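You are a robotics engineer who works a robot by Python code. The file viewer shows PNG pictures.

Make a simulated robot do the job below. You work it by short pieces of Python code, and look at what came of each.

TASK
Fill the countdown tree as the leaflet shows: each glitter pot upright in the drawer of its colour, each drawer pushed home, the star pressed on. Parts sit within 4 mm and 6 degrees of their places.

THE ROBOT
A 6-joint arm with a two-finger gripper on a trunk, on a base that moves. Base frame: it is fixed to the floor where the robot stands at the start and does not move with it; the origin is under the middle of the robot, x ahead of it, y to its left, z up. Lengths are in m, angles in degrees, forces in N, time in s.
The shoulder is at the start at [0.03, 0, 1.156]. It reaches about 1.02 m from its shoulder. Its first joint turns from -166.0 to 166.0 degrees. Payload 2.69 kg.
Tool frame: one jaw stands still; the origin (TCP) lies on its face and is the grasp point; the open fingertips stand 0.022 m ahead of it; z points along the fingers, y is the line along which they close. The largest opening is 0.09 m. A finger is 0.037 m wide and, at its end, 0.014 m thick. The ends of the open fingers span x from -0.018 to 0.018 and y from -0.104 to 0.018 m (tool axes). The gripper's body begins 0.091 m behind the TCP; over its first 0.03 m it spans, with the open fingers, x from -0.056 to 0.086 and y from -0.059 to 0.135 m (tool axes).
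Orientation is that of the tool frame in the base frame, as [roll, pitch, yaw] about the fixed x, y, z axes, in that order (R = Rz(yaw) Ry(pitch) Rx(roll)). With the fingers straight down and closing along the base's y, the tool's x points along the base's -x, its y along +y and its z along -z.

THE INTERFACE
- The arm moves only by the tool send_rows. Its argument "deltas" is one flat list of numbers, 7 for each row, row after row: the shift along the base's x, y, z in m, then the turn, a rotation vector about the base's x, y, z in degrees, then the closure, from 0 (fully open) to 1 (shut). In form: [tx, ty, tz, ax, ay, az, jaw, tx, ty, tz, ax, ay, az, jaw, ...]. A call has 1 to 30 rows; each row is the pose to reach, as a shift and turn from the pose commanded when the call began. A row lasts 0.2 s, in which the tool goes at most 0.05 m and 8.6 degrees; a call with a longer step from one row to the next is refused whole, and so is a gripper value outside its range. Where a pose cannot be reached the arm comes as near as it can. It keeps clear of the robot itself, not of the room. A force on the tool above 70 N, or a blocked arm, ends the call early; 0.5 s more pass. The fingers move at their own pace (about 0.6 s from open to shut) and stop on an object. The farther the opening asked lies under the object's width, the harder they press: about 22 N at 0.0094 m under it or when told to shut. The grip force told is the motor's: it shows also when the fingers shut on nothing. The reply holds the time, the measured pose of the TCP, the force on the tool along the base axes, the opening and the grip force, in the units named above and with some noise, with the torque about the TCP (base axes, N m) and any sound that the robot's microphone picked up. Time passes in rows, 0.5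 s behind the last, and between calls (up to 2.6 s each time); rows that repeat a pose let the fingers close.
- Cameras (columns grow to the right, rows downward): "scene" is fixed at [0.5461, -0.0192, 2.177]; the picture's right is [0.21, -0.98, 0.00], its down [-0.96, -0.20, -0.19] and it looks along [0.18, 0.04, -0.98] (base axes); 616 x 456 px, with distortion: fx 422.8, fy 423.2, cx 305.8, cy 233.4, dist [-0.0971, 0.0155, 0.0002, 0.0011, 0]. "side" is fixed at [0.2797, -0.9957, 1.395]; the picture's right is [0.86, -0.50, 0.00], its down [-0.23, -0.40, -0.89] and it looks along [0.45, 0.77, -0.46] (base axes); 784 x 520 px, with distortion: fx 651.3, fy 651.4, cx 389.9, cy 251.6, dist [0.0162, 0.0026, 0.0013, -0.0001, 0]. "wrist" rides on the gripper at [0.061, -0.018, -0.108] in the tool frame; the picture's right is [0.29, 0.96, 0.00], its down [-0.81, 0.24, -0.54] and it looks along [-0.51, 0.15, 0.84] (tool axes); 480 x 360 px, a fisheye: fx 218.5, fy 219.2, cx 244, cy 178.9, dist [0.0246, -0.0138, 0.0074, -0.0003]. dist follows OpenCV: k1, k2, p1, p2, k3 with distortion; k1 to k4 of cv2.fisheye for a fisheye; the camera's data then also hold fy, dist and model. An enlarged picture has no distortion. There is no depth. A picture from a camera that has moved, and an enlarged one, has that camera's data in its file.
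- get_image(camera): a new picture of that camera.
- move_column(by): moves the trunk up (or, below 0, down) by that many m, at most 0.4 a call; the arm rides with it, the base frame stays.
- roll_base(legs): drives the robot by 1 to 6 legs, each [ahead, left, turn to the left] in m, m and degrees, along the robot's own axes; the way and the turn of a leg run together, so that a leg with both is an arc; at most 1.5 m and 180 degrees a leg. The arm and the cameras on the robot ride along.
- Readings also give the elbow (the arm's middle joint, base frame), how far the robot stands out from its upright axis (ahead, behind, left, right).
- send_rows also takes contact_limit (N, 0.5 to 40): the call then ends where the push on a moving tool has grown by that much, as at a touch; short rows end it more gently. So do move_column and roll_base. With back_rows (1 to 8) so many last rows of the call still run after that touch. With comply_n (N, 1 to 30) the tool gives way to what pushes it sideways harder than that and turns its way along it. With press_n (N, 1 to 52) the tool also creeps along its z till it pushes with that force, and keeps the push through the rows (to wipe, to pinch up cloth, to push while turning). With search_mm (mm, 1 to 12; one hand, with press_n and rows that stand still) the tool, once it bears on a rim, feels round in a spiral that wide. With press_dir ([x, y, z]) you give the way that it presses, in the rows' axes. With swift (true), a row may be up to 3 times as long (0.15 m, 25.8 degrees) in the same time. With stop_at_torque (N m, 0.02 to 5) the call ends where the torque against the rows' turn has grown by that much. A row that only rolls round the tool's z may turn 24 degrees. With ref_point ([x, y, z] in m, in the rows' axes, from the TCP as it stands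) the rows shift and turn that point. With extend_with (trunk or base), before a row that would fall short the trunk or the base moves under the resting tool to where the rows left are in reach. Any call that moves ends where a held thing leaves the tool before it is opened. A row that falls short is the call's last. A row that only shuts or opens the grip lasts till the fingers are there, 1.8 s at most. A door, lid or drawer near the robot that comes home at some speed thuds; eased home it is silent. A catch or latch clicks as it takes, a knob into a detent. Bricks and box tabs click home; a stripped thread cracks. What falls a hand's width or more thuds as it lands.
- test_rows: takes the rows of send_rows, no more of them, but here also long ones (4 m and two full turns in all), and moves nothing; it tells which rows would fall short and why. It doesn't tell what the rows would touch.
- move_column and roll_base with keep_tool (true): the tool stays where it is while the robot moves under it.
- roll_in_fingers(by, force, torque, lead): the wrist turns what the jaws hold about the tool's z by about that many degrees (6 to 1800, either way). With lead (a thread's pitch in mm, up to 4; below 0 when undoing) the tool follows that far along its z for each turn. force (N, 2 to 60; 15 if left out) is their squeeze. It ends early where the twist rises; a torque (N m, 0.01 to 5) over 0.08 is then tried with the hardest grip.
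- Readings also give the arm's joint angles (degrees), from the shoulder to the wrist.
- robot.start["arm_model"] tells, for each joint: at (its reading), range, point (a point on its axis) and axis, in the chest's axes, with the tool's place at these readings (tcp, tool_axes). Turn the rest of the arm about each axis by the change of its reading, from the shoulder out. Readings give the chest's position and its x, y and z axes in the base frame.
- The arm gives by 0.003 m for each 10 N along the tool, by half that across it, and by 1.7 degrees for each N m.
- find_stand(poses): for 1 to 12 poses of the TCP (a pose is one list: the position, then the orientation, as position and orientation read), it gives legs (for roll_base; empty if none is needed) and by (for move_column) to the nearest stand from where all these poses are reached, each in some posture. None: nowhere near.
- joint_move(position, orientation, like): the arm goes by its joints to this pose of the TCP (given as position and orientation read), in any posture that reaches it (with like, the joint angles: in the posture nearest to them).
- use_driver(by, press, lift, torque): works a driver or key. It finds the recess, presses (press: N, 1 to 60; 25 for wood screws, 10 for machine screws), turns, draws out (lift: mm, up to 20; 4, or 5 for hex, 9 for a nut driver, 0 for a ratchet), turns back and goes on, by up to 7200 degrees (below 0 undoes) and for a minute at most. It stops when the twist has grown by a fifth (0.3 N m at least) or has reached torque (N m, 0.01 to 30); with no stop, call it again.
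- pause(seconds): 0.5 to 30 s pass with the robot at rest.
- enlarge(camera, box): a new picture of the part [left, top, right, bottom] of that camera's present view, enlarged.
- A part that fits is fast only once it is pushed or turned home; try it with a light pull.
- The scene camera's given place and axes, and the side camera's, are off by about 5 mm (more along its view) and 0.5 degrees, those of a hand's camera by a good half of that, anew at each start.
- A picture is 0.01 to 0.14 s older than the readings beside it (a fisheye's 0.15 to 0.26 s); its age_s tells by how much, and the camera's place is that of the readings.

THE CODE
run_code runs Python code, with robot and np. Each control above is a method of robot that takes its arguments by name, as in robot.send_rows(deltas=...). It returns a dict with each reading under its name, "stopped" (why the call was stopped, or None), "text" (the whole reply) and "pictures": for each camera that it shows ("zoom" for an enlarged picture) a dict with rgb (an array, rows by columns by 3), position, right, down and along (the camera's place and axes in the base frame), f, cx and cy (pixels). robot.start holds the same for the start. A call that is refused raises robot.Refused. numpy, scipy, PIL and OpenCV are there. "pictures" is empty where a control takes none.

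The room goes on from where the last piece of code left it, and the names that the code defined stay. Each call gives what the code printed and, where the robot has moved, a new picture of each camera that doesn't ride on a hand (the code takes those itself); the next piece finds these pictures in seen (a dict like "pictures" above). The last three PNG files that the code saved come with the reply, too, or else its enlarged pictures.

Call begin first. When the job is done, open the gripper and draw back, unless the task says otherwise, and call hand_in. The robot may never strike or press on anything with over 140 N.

Request:
begin()

```text
The code runs in /workdir/runs/start0.
clock: 0.0
position: [0.4674, -0.1484, 1.1592]
orientation: [-180.0, 0.0, 179.9]
force: [-0.3, -0.4, -0.9]
moment: [0.0, 0.02, 0.0]
finger_gap: 0.0898
grasp_force: 0.0
joint angles: [18.7, 10.4, 0.0, 108.9, 0.0, 60.6, -18.8]
elbow: [0.1346, -0.0355, 1.5496]
trunk travel left (down, up): [-0.225, 0.315]
robot x, y, heading: [-0.0039, 0.0014, 0.2]
stands out: [0.535, 0.27, 0.27, 0.27]
chest position: [0.0032, -0.0014, 1.1552]
chest axes: [[1.0, 0.0, -0.0022], [0.0, 1.0, 0.0006], [0.0022, -0.0006, 1.0]]
at 0 s; pictures: scene, side
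```

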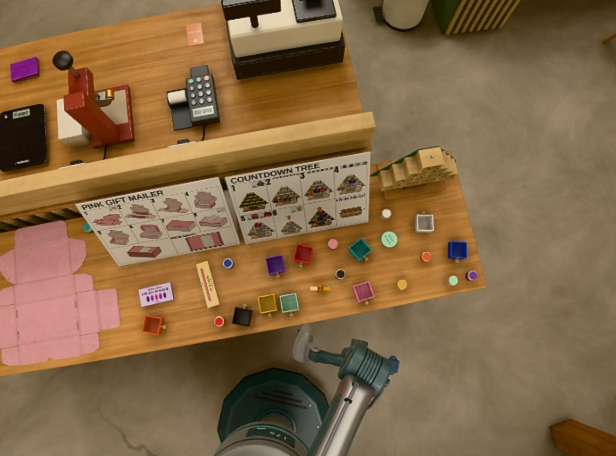

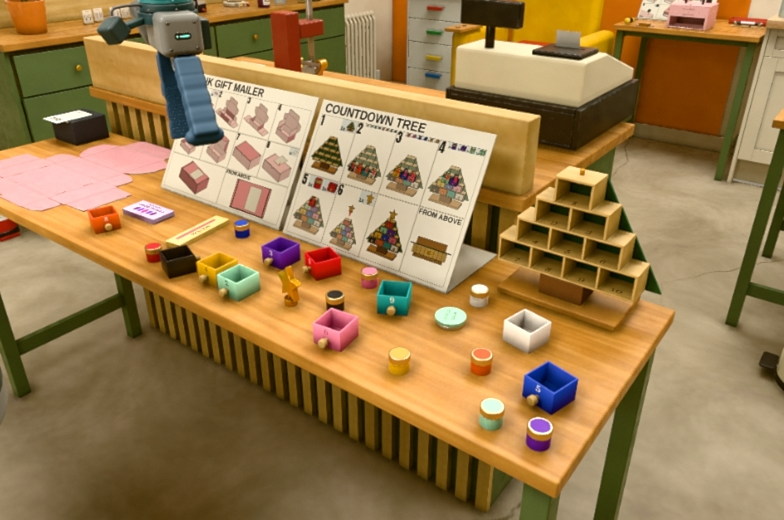

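```python
import numpy as np, cv2, time
from PIL import Image
print(robot.start.keys())
print(robot.start["arm_model"])
def save(p,name,scale=1):
    im=Image.fromarray(p['rgb'] if isinstance(p,dict) else p)
    if scale!=1: im=im.resize((int(im.width*scale),int(im.height*scale)),Image.LANCZOS)
    im.save(name)
r=robot.enlarge(camera="side",box=[280,90,500,300]); save(r['pictures']['zoom'],'a.png'); print(r['pictures']['zoom']['rgb'].shape, r['text'])
print({k:v for k,v in r['pictures']['zoom'].items() if k!='rgb'})
r=robot.enlarge(camera="scene",box=[220,145,380,250]); save(r['pictures']['zoom'],'b.png')
r=robot.enlarge(camera="side",box=[480,150,680,340]); save(r['pictures']['zoom'],'c.png')
```

```text
dict_keys(['stopped', 'text', 'clock', 'position', 'orientation', 'force', 'moment', 'finger_gap', 'grasp_force', 'joint angles', 'elbow', 'trunk travel left (down, up)', 'robot x, y, heading', 'stands out', 'chest position', 'chest axes', 'pictures', 'arm_model'])
{'at': [18.74, 10.44, 0.0, 108.92, 0.02, 60.57, -18.75], 'range': [[-164.0, 164.0], [-84.0, 118.0], [0.0, 0.0], [2.0, 147.0], [-164.0, 164.0], [-115.0, 115.0], [-172.0, 172.0]], 'point': [[0.0278, 0.0006, -0.1724], [0.0274, 0.0007, 0.0007], [0.048, -0.0063, 0.1204], [0.133, -0.0351, 0.3927], [0.2503, -0.0749, 0.3687], [0.4607, -0.1463, 0.2444], [0.4609, -0.1463, 0.1744]], 'axis': [[0.0022, -0.0006, -1.0], [0.3213, 0.947, 0.0001], [0.0, 0.0, 0.0], [0.3213, 0.947, 0.0001], [0.8264, -0.2803, -0.4883], [0.3214, 0.9469, 0.0004], [0.0034, -0.0008, -1.0]], 'slides': [False, False, False, False, False, False, False], 'tcp': [0.4615, -0.1464, 0.0064], 'tool_axes': [[-1.0, -0.0001, -0.0034], [-0.0001, 1.0, -0.0008], [0.0034, -0.0008, -1.0]]}
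(521, 784, 3) 2.48 times; it has an f, cx and cy of its own
{'position': array([ 0.2797, -0.9957,  1.395 ]), 'right': array([ 0.8634, -0.5046,  0.    ]), 'down': array([-0.2318, -0.3966, -0.8883]), 'along': array([ 0.4482,  0.7669, -0.4593]), 'f': 1614.7, 'cx': 391.6, 'cy': 400.4, 'age_s': 0.056}
at 0 s; pictures: a.png, b.png, c.png
```

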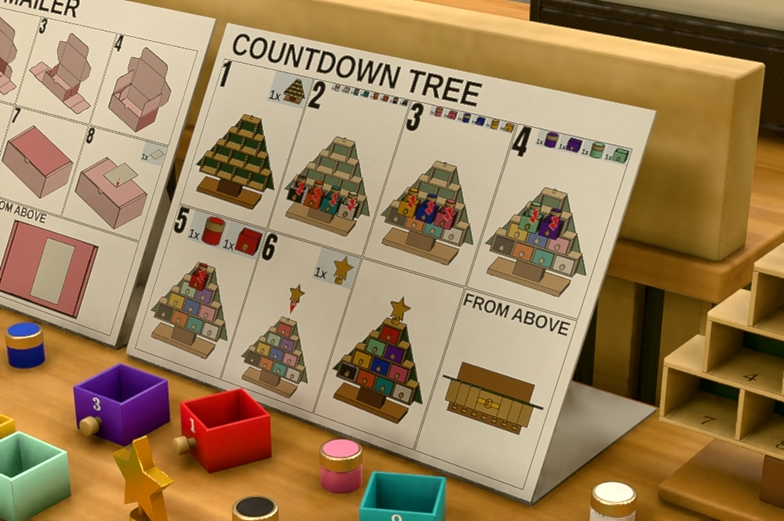

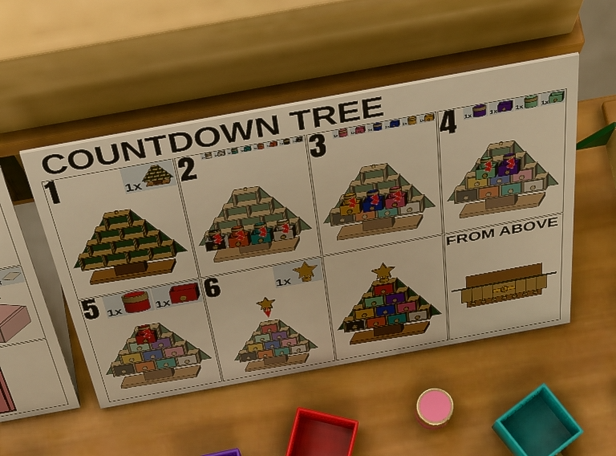

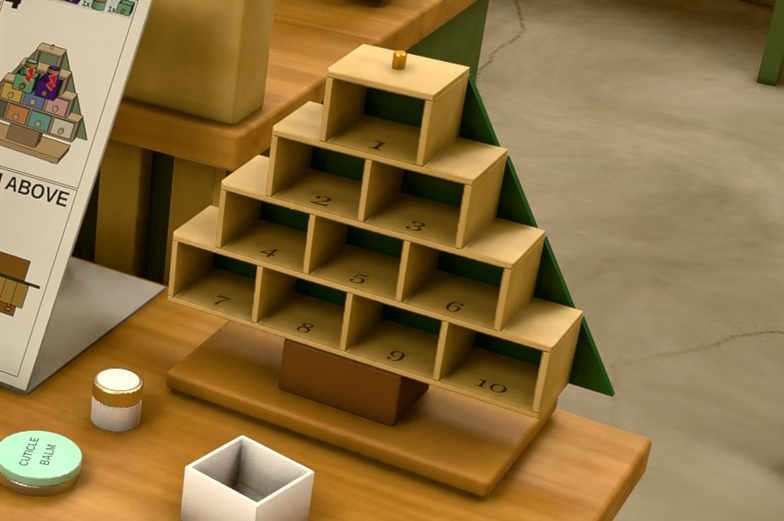

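```python
r=robot.enlarge(camera="side",box=[335,110,445,205]); save(r['pictures']['zoom'],'a.png')
r=robot.enlarge(camera="side",box=[400,125,500,215]); save(r['pictures']['zoom'],'b.png')
r=robot.enlarge(camera="side",box=[290,170,470,275]); save(r['pictures']['zoom'],'c.png')
```

```text
at 0 s; pictures: a.png, b.png, c.png
```

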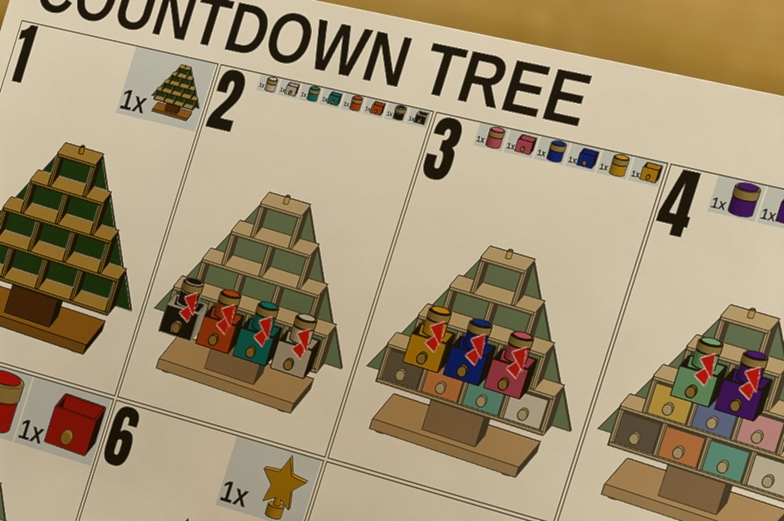

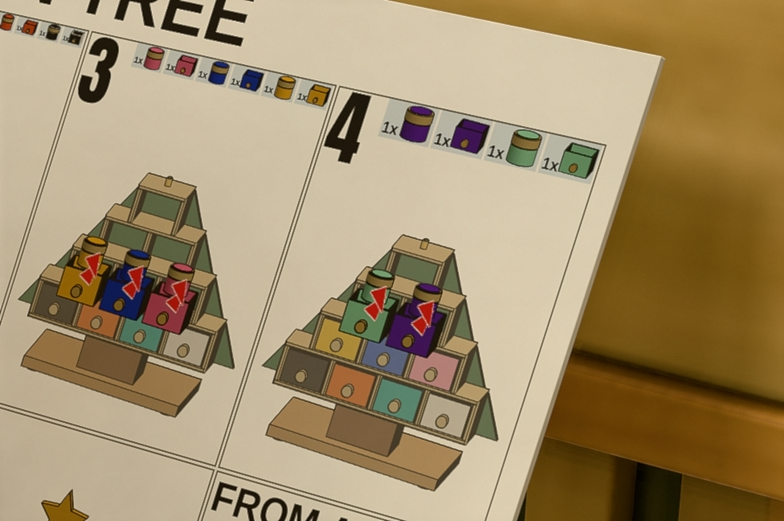

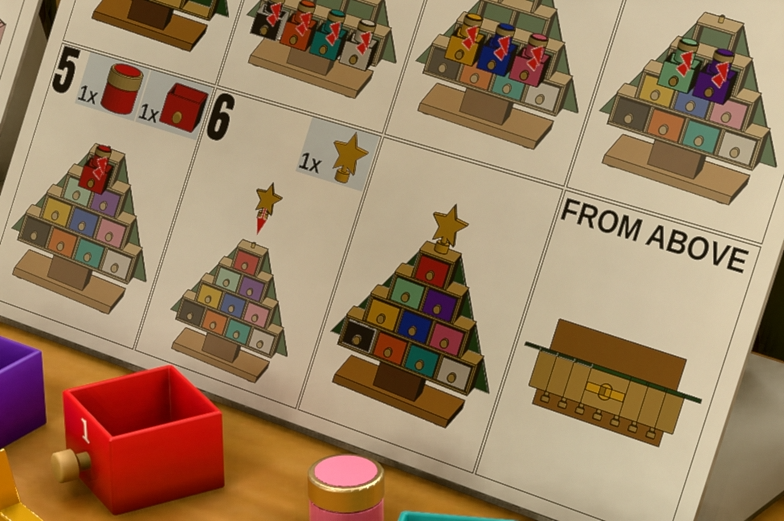

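```python
r=robot.enlarge(camera="side",box=[70,190,350,330]); save(r['pictures']['zoom'],'a.png')
r=robot.enlarge(camera="side",box=[290,250,600,470]); save(r['pictures']['zoom'],'b.png')
r=robot.enlarge(camera="scene",box=[130,130,500,350]); save(r['pictures']['zoom'],'c.png')
```

```text
at 0 s; pictures: a.png, b.png, c.png
```

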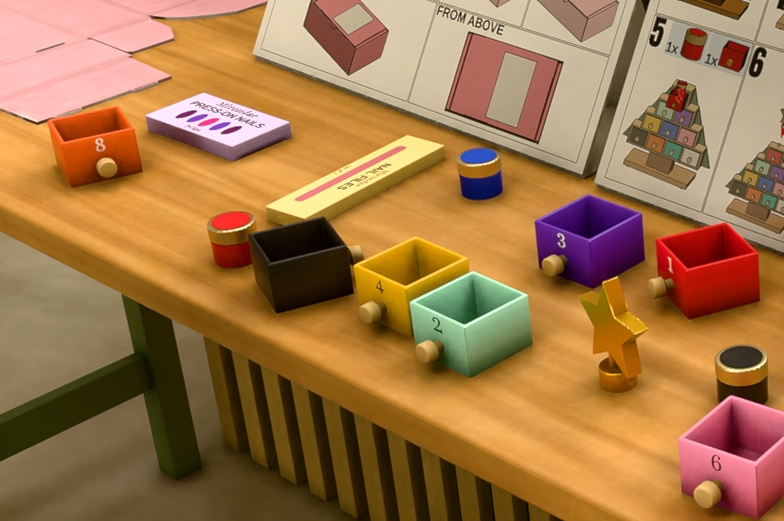

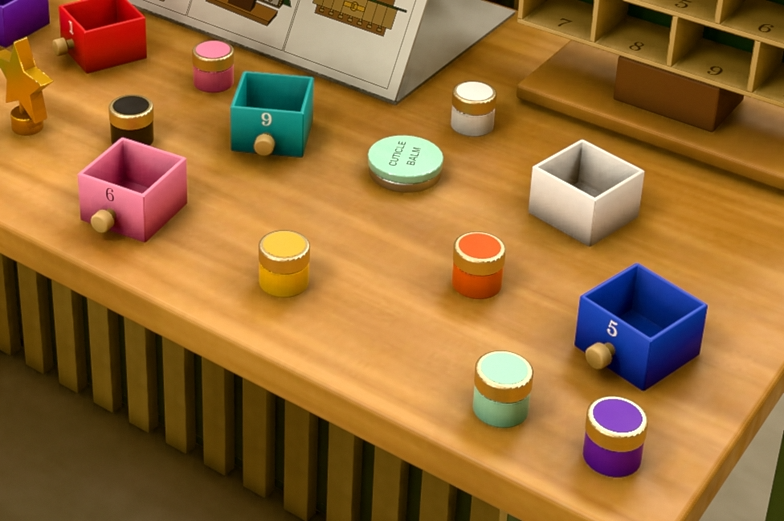

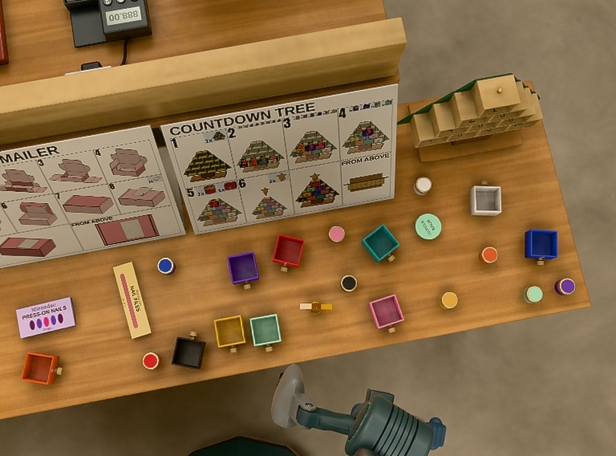

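```python
from scipy.spatial.transform import Rotation as Rot
def ray(p,u,v):
    if 'dist' in p and p.get('dist') is not None and np.any(np.array(p['dist'])!=0):
        K=np.array([[p['f'],0,p['cx']],[0,p.get('fy',p['f']),p['cy']],[0,0,1.]])
        d=np.array(p['dist'],float)
        pt=np.array([[[u,v]]],float)
        if len(d)==4: x,y=cv2.fisheye.undistortPoints(pt,K,d)[0,0]
        else: x,y=cv2.undistortPoints(pt,K,d)[0,0]
    else:
        x=(u-p['cx'])/p['f']; y=(v-p['cy'])/p.get('fy',p['f'])
    d=x*np.array(p['right'])+y*np.array(p['down'])+np.array(p['along'])
    return np.array(p['position'],float),d/np.linalg.norm(d)
def onz(p,u,v,z):
    o,d=ray(p,u,v); return o+d*(z-o[2])/d[2]
def tri(*obs):
    A=np.zeros((3,3));b=np.zeros(3);rs=[]
    for p,u,v in obs:
        o,d=ray(p,u,v);M=np.eye(3)-np.outer(d,d);A+=M;b+=M@o;rs.append((o,M))
    X=np.linalg.solve(A,b)
    return X,[float(np.linalg.norm(M@(X-o))) for o,M in rs]
def proj(p,X):
    X=np.atleast_2d(X)-np.array(p['position'])
    c=np.stack([X@np.array(p['right']),X@np.array(p['down']),X@np.array(p['along'])],1)
    if 'dist' in p and p.get('dist') is not None and np.any(np.array(p['dist'])!=0):
        K=np.array([[p['f'],0,p['cx']],[0,p.get('fy',p['f']),p['cy']],[0,0,1.]])
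        d=np.array(p['dist'],float)
        if len(d)==4: return cv2.fisheye.projectPoints(c[None].astype(float),np.zeros(3),np.zeros(3),K,d)[0][0]
        return cv2.projectPoints(c.astype(float),np.zeros(3),np.zeros(3),K,d)[0][:,0]
    return np.stack([p['cx']+p['f']*c[:,0]/c[:,2],p['cy']+p.get('fy',p['f'])*c[:,1]/c[:,2]],1)
def zoom(cam,box): return robot.enlarge(camera=cam,box=[int(b) for b in box])['pictures']['zoom']
w=robot.get_image(camera='wrist'); print(w['text']); pw=w['pictures']['wrist']; print({k:v for k,v in pw.items() if k!='rgb'})
save(pw,'a.png',2)
Zs1=zoom('scene',[345,135,495,245]); save(Zs1,'b.png',1.5)
Zd1=zoom('side',[480,150,680,340]); 
Zs2=zoom('scene',[345,205,495,315]); save(Zs2,'c.png',1.5)
Zd2=zoom('side',[290,250,600,470])
for k in robot.start['pictures']: print({a:b for a,b in robot.start['pictures'][k].items() if a!='rgb'})
```

```text
taken
{'position': array([ 0.4058, -0.166 ,  1.2662]), 'right': array([-2.878e-01,  9.577e-01,  4.000e-04]), 'down': array([0.8084, 0.2427, 0.5362]), 'along': array([ 0.5134,  0.1546, -0.8441]), 'f': 218.5, 'cx': 244.0, 'cy': 178.9, 'fy': 219.2, 'dist': array([ 0.0246, -0.0138,  0.0074, -0.0003]), 'model': 'fisheye', 'age_s': 0.232}
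{'position': array([ 0.5461, -0.0192,  2.177 ]), 'right': array([ 0.2081, -0.9781,  0.    ]), 'down': array([-0.9605, -0.2044, -0.1888]), 'along': array([ 0.1847,  0.0393, -0.982 ]), 'f': 422.8, 'cx': 305.8, 'cy': 233.4, 'fy': 423.2, 'dist': array([-0.0971,  0.0155,  0.0002,  0.0011,  0.    ]), 'model': 'radial', 'age_s': 0.105}
{'position': array([ 0.4058, -0.166 ,  1.2662]), 'right': array([-2.878e-01,  9.577e-01,  4.000e-04]), 'down': array([0.8084, 0.2427, 0.5362]), 'along': array([ 0.5134,  0.1546, -0.8441]), 'f': 218.5, 'cx': 244.0, 'cy': 178.9, 'fy': 219.2, 'dist': array([ 0.0246, -0.0138,  0.0074, -0.0003]), 'model': 'fisheye', 'age_s': 0.232}
{'position': array([ 0.2797, -0.9957,  1.395 ]), 'right': array([ 0.8634, -0.5046,  0.    ]), 'down': array([-0.2318, -0.3966, -0.8883]), 'along': array([ 0.4482,  0.7669, -0.4593]), 'f': 651.3, 'cx': 389.9, 'cy': 251.6, 'fy': 651.4, 'dist': array([ 0.0162,  0.0026,  0.0013, -0.0001,  0.    ]), 'model': 'radial', 'age_s': 0.056}
at 0 s; pictures: a.png, b.png, c.png
```

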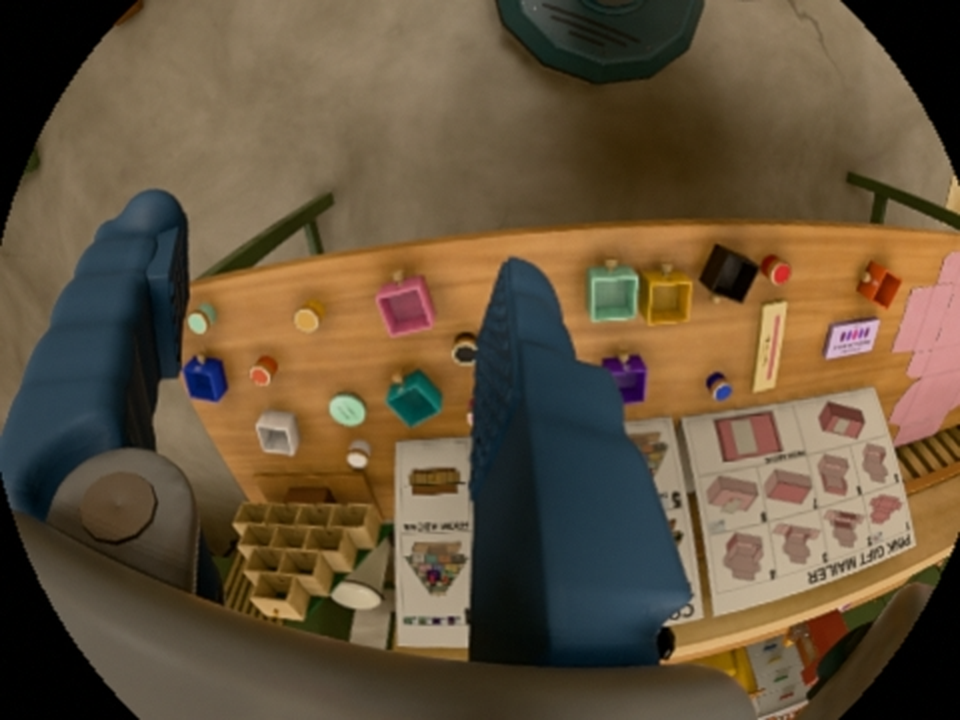

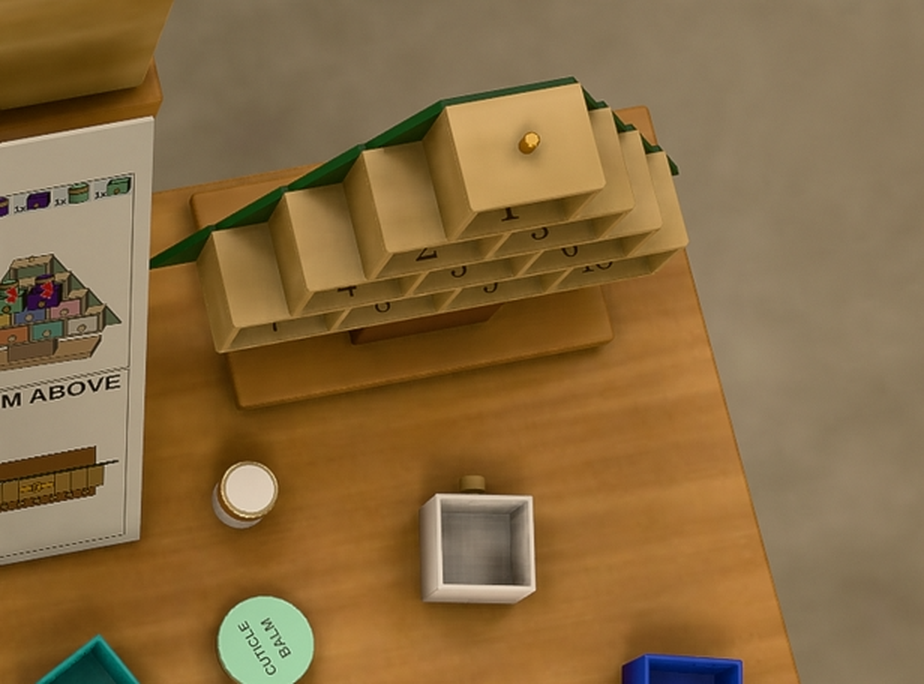

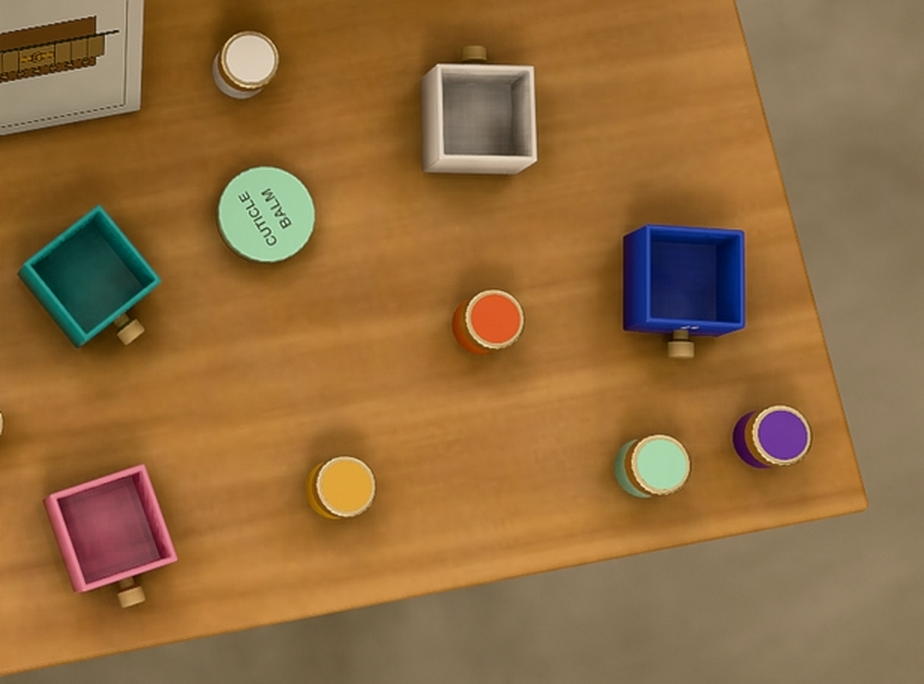

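```python
np.set_printoptions(precision=4,suppress=True,linewidth=160)
def T(name,s,d,S=Zs1,D=Zd1,k=1.5):
    X,e=tri((S,(s[0]+.5)/k-.5,(s[1]+.5)/k-.5),(D,*d)); print(name,X,np.round(e,4)); return X
T('peg',(529,140),(400,53))
T('topFL',(470,209),(329,71));T('topFR',(605,188),(432,96));T('topBR',(582,84),(469,68))
T('botFL',(219,351),(174,232));T('botFR',(688,245),(553,347))
T('baseFL',(240,404),(167,374));T('baseFR',(611,338),(487,482))
kw=dict(S=Zs2,D=Zd2)
T('yellowpot',(346,486),(284,243),**kw);T('orange',(494,319),(479,246),**kw);T('mint',(660,464),(504,368),**kw);T('purple',(782,435),(616,415),**kw);T('white',(251,60),(474,92),**kw)
T('tablecorner',(866,508),(0,0),**kw)
T('blue FL',(645,319),(581,298),**kw);T('blue FR',(745,324),(651,336),**kw);T('blue BR',(743,231),(707,305),**kw);T('blue BL',(646,225),(638,264),**kw)
T('pink FL',(79,590),(80,174),**kw);T('pink FR',(176,558),(144,197),**kw);T('pink BR',(144,465),(186,158),**kw);T('pink BL',(47,497),(124,139),**kw)
```

```text
peg [ 1.0621 -0.2839  1.0252] [0.0011 0.0011]
topFL [ 1.0262 -0.2639  1.0142] [0.0013 0.0013]
topFR [ 1.0493 -0.3253  1.0148] [0.0021 0.0021]
topBR [ 1.0992 -0.3062  1.0163] [0.0019 0.0019]
botFL [ 0.982  -0.1778  0.8794] [0.0058 0.0058]
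botFR [ 1.0866 -0.4101  0.8783] [0.0014 0.0014]
baseFL [ 0.9765 -0.2015  0.7872] [0.0027 0.0027]
baseFR [ 1.0601 -0.4024  0.7879] [0.0012 0.0012]
yellowpot [ 0.7025 -0.3048  0.8042] [0.0022 0.0022]
orange [ 0.8094 -0.369   0.8029] [0.0019 0.0019]
mint [ 0.7503 -0.4693  0.8024] [0.0016 0.0016]
purple [ 0.7794 -0.5314  0.8026] [0.0018 0.0018]
white [ 0.9241 -0.2137  0.804 ] [0.0025 0.0025]
tablecorner [ 0.5967 -0.4249  1.1021] [0.1117 0.1117]
blue FL [ 0.8255 -0.4479  0.8084] [0.0018 0.0018]
blue FR [ 0.8331 -0.4997  0.813 ] [0.0019 0.0019]
blue BR [ 0.8845 -0.4927  0.8102] [0.0017 0.0017]
blue BL [ 0.8771 -0.4408  0.8095] [0.0015 0.0015]
pink FL [ 0.6185 -0.1742  0.8099] [0.0015 0.0015]
pink FR [ 0.6448 -0.2212  0.8101] [0.0026 0.0026]
pink BR [ 0.6899 -0.1954  0.8116] [0.0025 0.0025]
pink BL [ 0.6637 -0.1484  0.8094] [0.0011 0.0011]
at 0 s; pictures: none, as the robot has not moved
```

```python
def zc(cam,u,v,k=6):
    W,H={'scene':(616,456),'side':(784,520),'wrist':(480,360)}[cam]
    w,h=W/k,H/k
    l=min(max(u-w/2,0),W-w); t=min(max(v-h/2,0),H-h)
    return zoom(cam,[round(l),round(t),round(l+w),round(t+h)])
SC0=robot.start['pictures']['scene']; SD0=robot.start['pictures']['side']
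z=zc('scene',87,228,5); save(z,'a.png',1.5); Zteal=z
z=zoom('scene',[0,170,240,380]); save(z,'b.png',1.5)
z=zoom('side',[0,70,260,250]); save(z,'c.png')
dr0={'orange':(153,325),'black':(242,316),'yellow':(267,303),'mint':(289,302),'purple':(275,265),'red':(303,254),'teal':(360,250),'pink':(363,292),'white':(425,223),'blue':(457,250)}
po0={'red':(219,322),'blue':(228,263),'pink':(333,244),'black':(340,274),'white':(387,213),'yellow':(402,285),'orange':(426,257),'mint':(453,281),'purple':(472,275),'teal':(87,228)}
store={}
for kind,D in (('d',dr0),('p',po0),('s',{'star':(320,289)})):
    for c,(u,v) in D.items():
        X=onz(SC0,u,v,0.80); us,vs=proj(SD0,X)[0]
        store[kind,c]=(zc('scene',u,v),zc('side',us,vs),X)
        print(kind,c,X)
```

```text
d orange [0.4067 0.4576 0.8   ]
d black [0.4981 0.1804 0.8   ]
d yellow [0.5556 0.1108 0.8   ]
d mint [0.5737 0.0421 0.8   ]
d purple [0.6812 0.1126 0.8   ]
d red [0.7358 0.0306 0.8   ]
d teal [ 0.7878 -0.1504  0.8   ]
d pink [ 0.6547 -0.1856  0.8   ]
d white [ 0.9231 -0.3479  0.8   ]
d blue [ 0.8549 -0.4682  0.8   ]
p red [0.4635 0.2487 0.8   ]
p blue [0.6551 0.2654 0.8   ]
p pink [ 0.789  -0.0593  0.8   ]
p black [ 0.6966 -0.1012  0.8   ]
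p white [ 0.93   -0.2163  0.8   ]
p yellow [ 0.703  -0.3063  0.8   ]
p orange [ 0.8101 -0.3692  0.8   ]
p mint [ 0.7501 -0.47    0.8   ]
p purple [ 0.7826 -0.53    0.8   ]
p teal [0.6678 0.772  0.8   ]
s star [ 0.6354 -0.0472  0.8   ]
at 0 s; pictures: a.png, b.png, c.png
```

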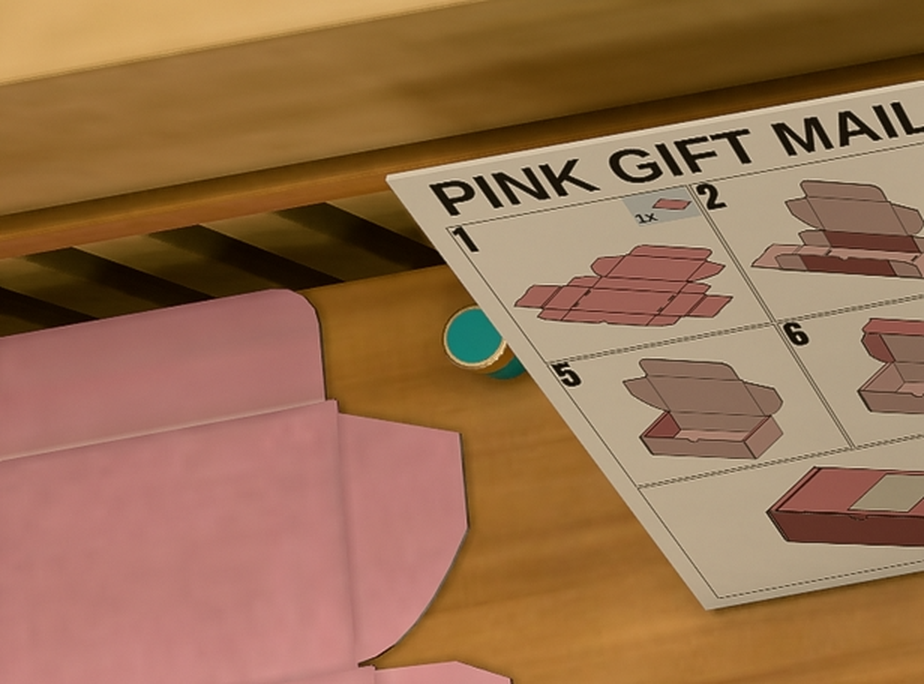

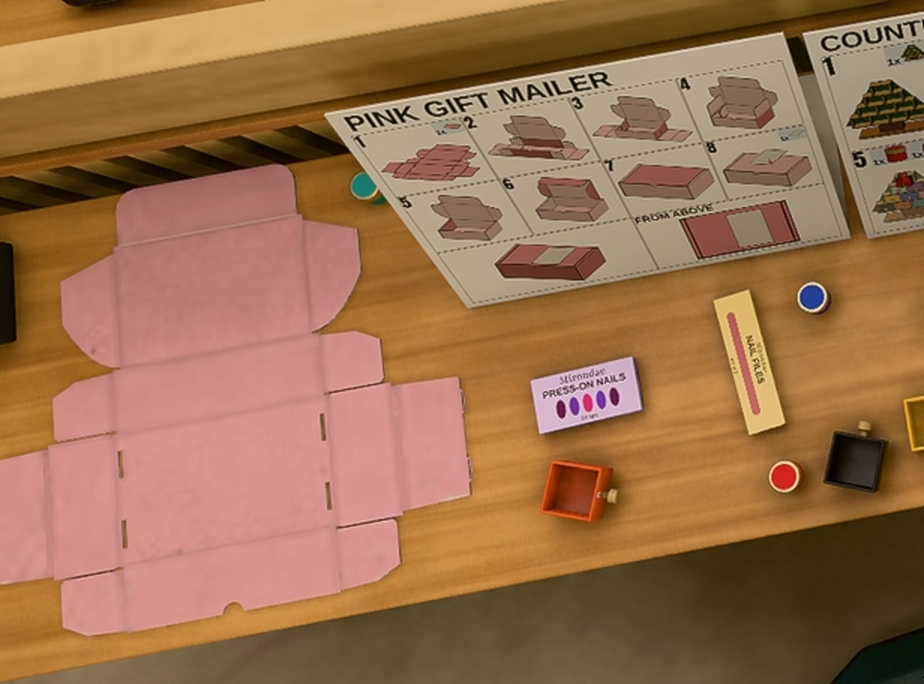

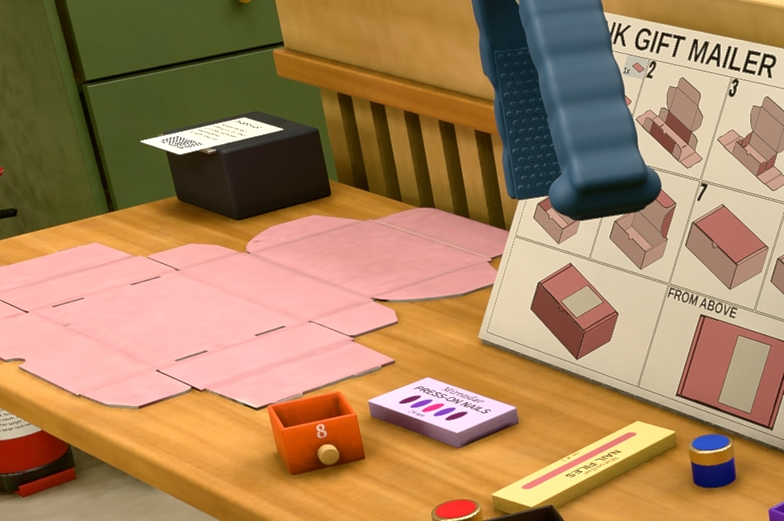

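```python
TH=np.radians(22.0); U=np.array([np.cos(TH),np.sin(TH),0]); V=np.array([-np.sin(TH),np.cos(TH),0]); Z=np.array([0,0,1.])
def uv(X): X=np.asarray(X); return np.array([X@U,X@V,X[2]])
def xyz(u,v,z): return u*U+v*V+z*Z
for n,(a,b) in {'edgeL':(0,375),'edgeR':(485,288),'backR':(452,151),'mailBL':(121,265),'mailBR':(241,245),'cdBL':(246,244),'cdBR':(369,222)}.items(): print(n,uv(onz(SC0,a,b,0.775)))
for n,s,d in [('mailTR',(219,177),(319,97)),('cdTL',(225,177),(324,97)),('cdTR',(370,151),(496,135)),('railFR',(375,127),(532,116)),('cdBR',(369,222),(446,293)),('tableFR',(485,288),(556,482)),('tableBR',(452,151),(674,311))]:
    X,e=tri((SC0,*s),(SD0,*d)); print(n,uv(X),e)
print('mailTL',uv(onz(SC0,76,204,1.0)))
print('teal',uv(onz(Zteal,475/1.5,337/1.5,0.804)))
for k,v in store.items(): print(k,uv(v[2]))
print(robot.test_rows(deltas=[0,0,0,0,0,90,0])['text'])
```

```text
edgeL [0.4652 0.8328 0.775 ]
edgeR [ 0.477  -0.8285  0.775 ]
backR [ 0.9685 -0.8336  0.775 ]
mailBL [0.7661 0.3683 0.775 ]
mailBR [ 0.7634 -0.0473  0.775 ]
cdBL [ 0.7638 -0.0644  0.775 ]
cdBR [ 0.7662 -0.4876  0.775 ]
mailTR [ 0.9128 -0.0446  1.0435] [0.0037652479775847634, 0.0037652479775847477]
cdTL [ 0.909  -0.0622  1.0468] [0.0031456049043727943, 0.003145604904372783]
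cdTR [ 0.9165 -0.4798  1.0403] [0.0034089266006254136, 0.0034089266006253156]
railFR [ 0.9812 -0.5094  1.0636] [0.003288014077950507, 0.0032880140779504006]
cdBR [ 0.7631 -0.4842  0.7799] [0.0031726785332873973, 0.003172678533287238]
tableFR [ 0.4771 -0.8309  0.7701] [0.0003087407227565325, 0.00030874072275641906]
tableBR [ 0.9667 -0.8304  0.7743] [0.0035255002890140327, 0.0035255002890139707]
mailTL [0.9278 0.3946 1.    ]
teal [0.9097 0.4629 0.804 ]
('d', 'orange') [0.5485 0.2719 0.8   ]
('d', 'black') [ 0.5294 -0.0193  0.8   ]
('d', 'yellow') [ 0.5567 -0.1054  0.8   ]
('d', 'mint') [ 0.5477 -0.1759  0.8   ]
('d', 'purple') [ 0.6738 -0.1507  0.8   ]
('d', 'red') [ 0.6937 -0.2473  0.8   ]
('d', 'teal') [ 0.6741 -0.4346  0.8   ]
('d', 'pink') [ 0.5375 -0.4173  0.8   ]
('d', 'white') [ 0.7255 -0.6684  0.8   ]
('d', 'blue') [ 0.6172 -0.7543  0.8   ]
('p', 'red') [0.523  0.0569 0.8   ]
('p', 'blue') [0.7068 0.0007 0.8   ]
('p', 'pink') [ 0.7093 -0.3506  0.8   ]
('p', 'black') [ 0.6079 -0.3547  0.8   ]
('p', 'white') [ 0.7813 -0.549   0.8   ]
('p', 'yellow') [ 0.5371 -0.5473  0.8   ]
('p', 'orange') [ 0.6129 -0.6458  0.8   ]
('p', 'mint') [ 0.5194 -0.7168  0.8   ]
('p', 'purple') [ 0.5271 -0.7846  0.8   ]
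('p', 'teal') [0.9083 0.4656 0.8   ]
('s', 'star') [ 0.5715 -0.2818  0.8   ]
every row is in reach
at 0 s; pictures: scene, side
```

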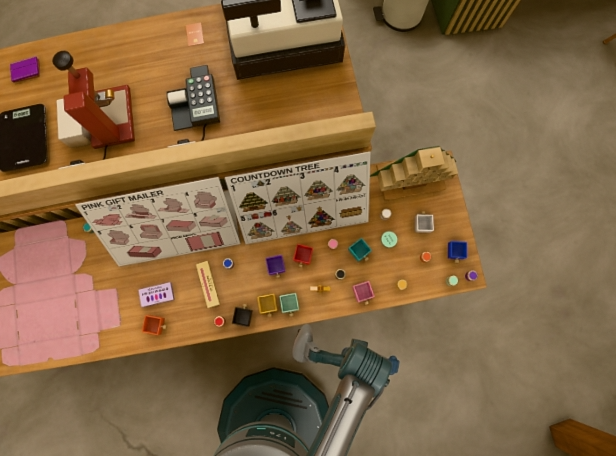

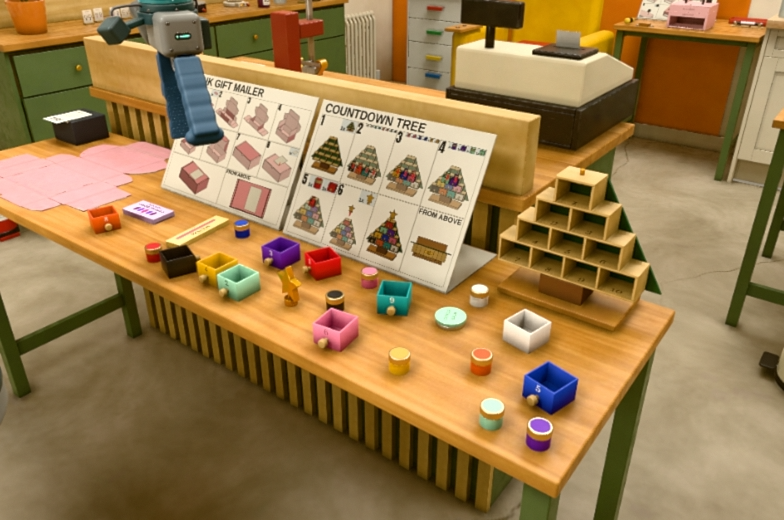

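```python
ST={'r':robot.start,'jaw':0.0}
def upd(r):
    if 'position' in r: ST['r']=r
    return r
def pos(): return np.array(ST['r']['position'],float)
def rot(): return Rot.from_euler('xyz',ST['r']['orientation'],degrees=True)
def show(r=None):
    r=r or ST['r']
    print('uvz',uv(r['position']),'ori',r['orientation'],'F',r['force'],'gap',r['finger_gap'],'grip',r['grasp_force'],'q',r['joint angles'],'stop',r['stopped'], [l for l in r['text'].split('\n') if 'sound' in l.lower() or 'hear' in l.lower() or 'click' in l.lower() or 'thud' in l.lower()])
RD=Rot.from_euler('xyz',[180,0,180],degrees=True)
def Rdown(yaw): return Rot.from_euler('z',yaw,degrees=True)*RD   # yaw: heading of tool -x (camera looks that way)
def mkrows(dp,rv,jaw,step=0.03,astep=7,ease=True,hold=0):
    n=int(max(1,np.ceil(np.linalg.norm(dp)/step),np.ceil(np.linalg.norm(rv)/astep)))
    if ease and n>1:
        n=int(np.ceil(n*1.3))+1
        w=np.ones(n); 
        k=min(2,n//2)
        for i in range(k): w[i]=w[-1-i]=(i+1)/(k+1)
        s=np.cumsum(w)/w.sum()
    else: s=np.arange(1,n+1)/n
    s=list(s)+[1.0]*hold
    return [(dp*t,rv*t,jaw) for t in s]
def send(rows,test=False,**kw):
    # rows relative to the pose at the start; split into calls of 30
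    p0=np.zeros(3);R0=Rot.identity();r=None
    for i in range(0,len(rows),30):
        fl=[]
        for dp,rv,j in rows[i:i+30]:
            Rr=Rot.from_rotvec(rv,degrees=True)
            fl+=list(map(float,dp-p0))+list(map(float,(Rr*R0.inv()).as_rotvec(degrees=True)))+[float(j)]
        r=upd(robot.send_rows(deltas=fl,**kw)); ST['jaw']=fl[-1]
        if r['stopped']: print('STOPPED',r['stopped']); return r
        dp,rv,j=rows[min(i+29,len(rows)-1)]; p0=dp; R0=Rot.from_rotvec(rv,degrees=True)
    return r
def goto(P=None,R=None,jaw=None,step=0.03,astep=7,hold=0,ease=True,**kw):
    dp=np.zeros(3) if P is None else np.asarray(P,float)-pos()
    rv=np.zeros(3) if R is None else (R*rot().inv()).as_rotvec(degrees=True)
    return send(mkrows(dp,rv,ST['jaw'] if jaw is None else jaw,step,astep,ease,hold),**kw)
def rel(dp,jaw=None,step=0.03,hold=0,ease=True,**kw):
    return send(mkrows(np.asarray(dp,float),np.zeros(3),ST['jaw'] if jaw is None else jaw,step,7,ease,hold),**kw)
def grip(j,n=2): return send([(np.zeros(3),np.zeros(3),j)]*n)
r=goto([0.50,-0.42,1.05],Rdown(-21)); show()
r=goto(None,Rdown(-21+90)); show(); print(r['text'])
c=proj(SD0,pos()+[0,0,0.06])[0]; print(c)
save(zc('side',c[0],c[1],1.6),'a.png',1.3)
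```

```text
uvz [ 0.3047 -0.5752  1.0507] ori [-179.9, -0.1, 159.3] F [-0.3, 0.7, -0.1] gap 0.0898 grip 0.0 q [41.8, 38.3, 0.0, 82.6, -0.1, 58.9, -21.0] stop None []
uvz [ 0.3043 -0.5753  1.0512] ori [179.9, 0.1, -111.1] F [0.0, 0.1, -1.1] gap 0.0898 grip 0.1 q [41.8, 38.3, 0.0, 82.5, -0.1, 59.2, -110.7] stop None []
clock: 7.7
position: [0.4976, -0.4194, 1.0512]
orientation: [179.9, 0.1, -111.1]
force: [0.0, 0.1, -1.1]
moment: [0.01, 0.02, 0.0]
finger_gap: 0.0898
grasp_force: 0.1
joint angles: [41.8, 38.3, 0.0, 82.5, -0.1, 59.2, -110.7]
elbow: [0.243, -0.1892, 1.4488]
joints allow a turn about the tool's z of: [280.0, -60.0]
trunk travel left (down, up): [-0.225, 0.315]
robot x, y, heading: [-0.0039, 0.0014, 0.2]
stands out: [0.604, 0.27, 0.27, 0.507]
chest position: [0.0031, -0.0016, 1.156]
chest axes: [[1.0, 0.0, -0.0028], [0.0, 1.0, 0.0023], [0.0028, -0.0023, 1.0]]
[290.0609 225.39  ]
at 8 s; pictures: scene, side, a.png
```

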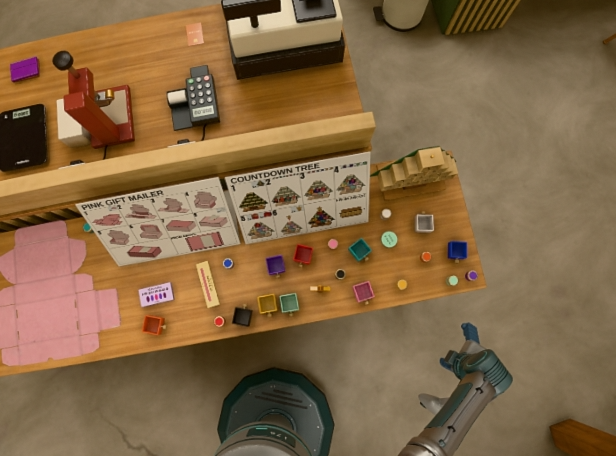

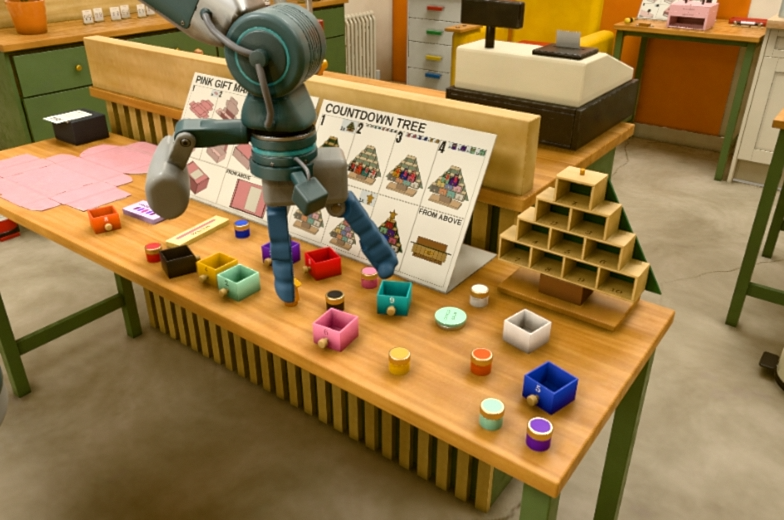

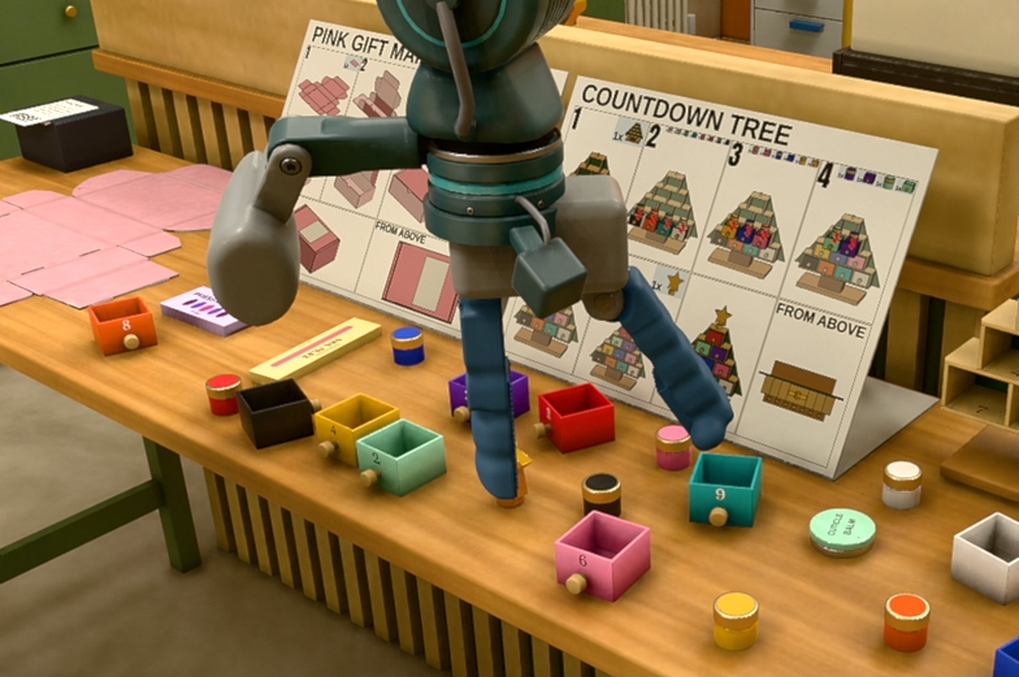

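```python
def Rfrom(x=None,y=None,z=None):
    if y is None: z=z/np.linalg.norm(z); x=x-z*(x@z); x/=np.linalg.norm(x); y=np.cross(z,x)
    elif x is None: z=z/np.linalg.norm(z); y=y-z*(y@z); y/=np.linalg.norm(y); x=np.cross(y,z)
    return Rot.from_matrix(np.stack([x,y,z],1))
P=np.array([0.46,-0.52,1.10])
d=P+[0,0,0.02]-SD0['position']; d/=np.linalg.norm(d)
zt=np.array([0,0,-1.]); zt-=d*(zt@d)
Rp=Rfrom(x=-d,z=zt)
goto(P,Rp); show()
def toolview(p,P,R,plane='yz',rng=((-0.11,0.05),(-0.11,0.035)),res=0.0002,off=0.0):
    # rectified picture of a tool plane
    a=np.arange(rng[0][1],rng[0][0],-res); b=np.arange(rng[1][0],rng[1][1],res)
    A,B=np.meshgrid(a,b)
    L=np.stack([np.full(A.size,off),A.ravel(),B.ravel()],1) if plane=='yz' else np.stack([A.ravel(),np.full(A.size,off),B.ravel()],1)
    px=proj(p,R.apply(L)+P).astype(np.float32).reshape(*A.shape,2)
    im=cv2.remap(np.ascontiguousarray(p['rgb']),px[...,0],px[...,1],cv2.INTER_CUBIC)
    for g in np.arange(-0.2,0.2,0.01):
        i=int(round((rng[0][1]-g)/res)); j=int(round((g-rng[1][0])/res)); col=(255,0,0) if abs(g)<1e-6 else (255,255,255)
        ov=im.copy()
        if 0<=i<im.shape[1]: cv2.line(ov,(i,0),(i,im.shape[0]),col,1); cv2.putText(im,str(int(round(g*1000))),(i-10,12),0,0.35,(255,255,0),1)
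        if 0<=j<im.shape[0]: cv2.line(ov,(0,j),(im.shape[1],j),col,1); cv2.putText(im,str(int(round(g*1000))),(0,j),0,0.35,(255,255,0),1)
        im=cv2.addWeighted(ov,0.4,im,0.6,0)
    return im
ims=[];prof=[]
for j in [0.0,0.35,0.42,0.68,0.85,1.0]:
    grip(j); c=proj(SD0,pos()+rot().apply([0,-0.03,-0.04]))[0]
    p=zc('side',c[0],c[1],2.7); prof.append((j,ST['r']['finger_gap'],p,pos(),rot())); print(j,ST['r']['finger_gap'],ST['r']['grasp_force'])
    ims.append(toolview(p,pos(),rot()))
save(np.hstack(ims[:2]),'a.png');save(np.hstack(ims[2:4]),'b.png');save(np.hstack(ims[4:]),'c.png')
```

```text
uvz [ 0.2332 -0.6551  1.0985] ori [179.8, -28.1, -110.6] F [-0.2, 0.8, -0.6] gap 0.0898 grip 0.1 q [41.3, 37.0, 0.0, 81.7, -32.6, 55.3, -93.0] stop None []
0.0 0.0898 0.1
0.35 0.0588 0.1
0.42 0.0521 0.0
0.68 0.0287 0.0
0.85 0.014 0.0
1.0 0.0002 16.7
at 15 s; pictures: scene, side, a.png, b.png, c.png
```

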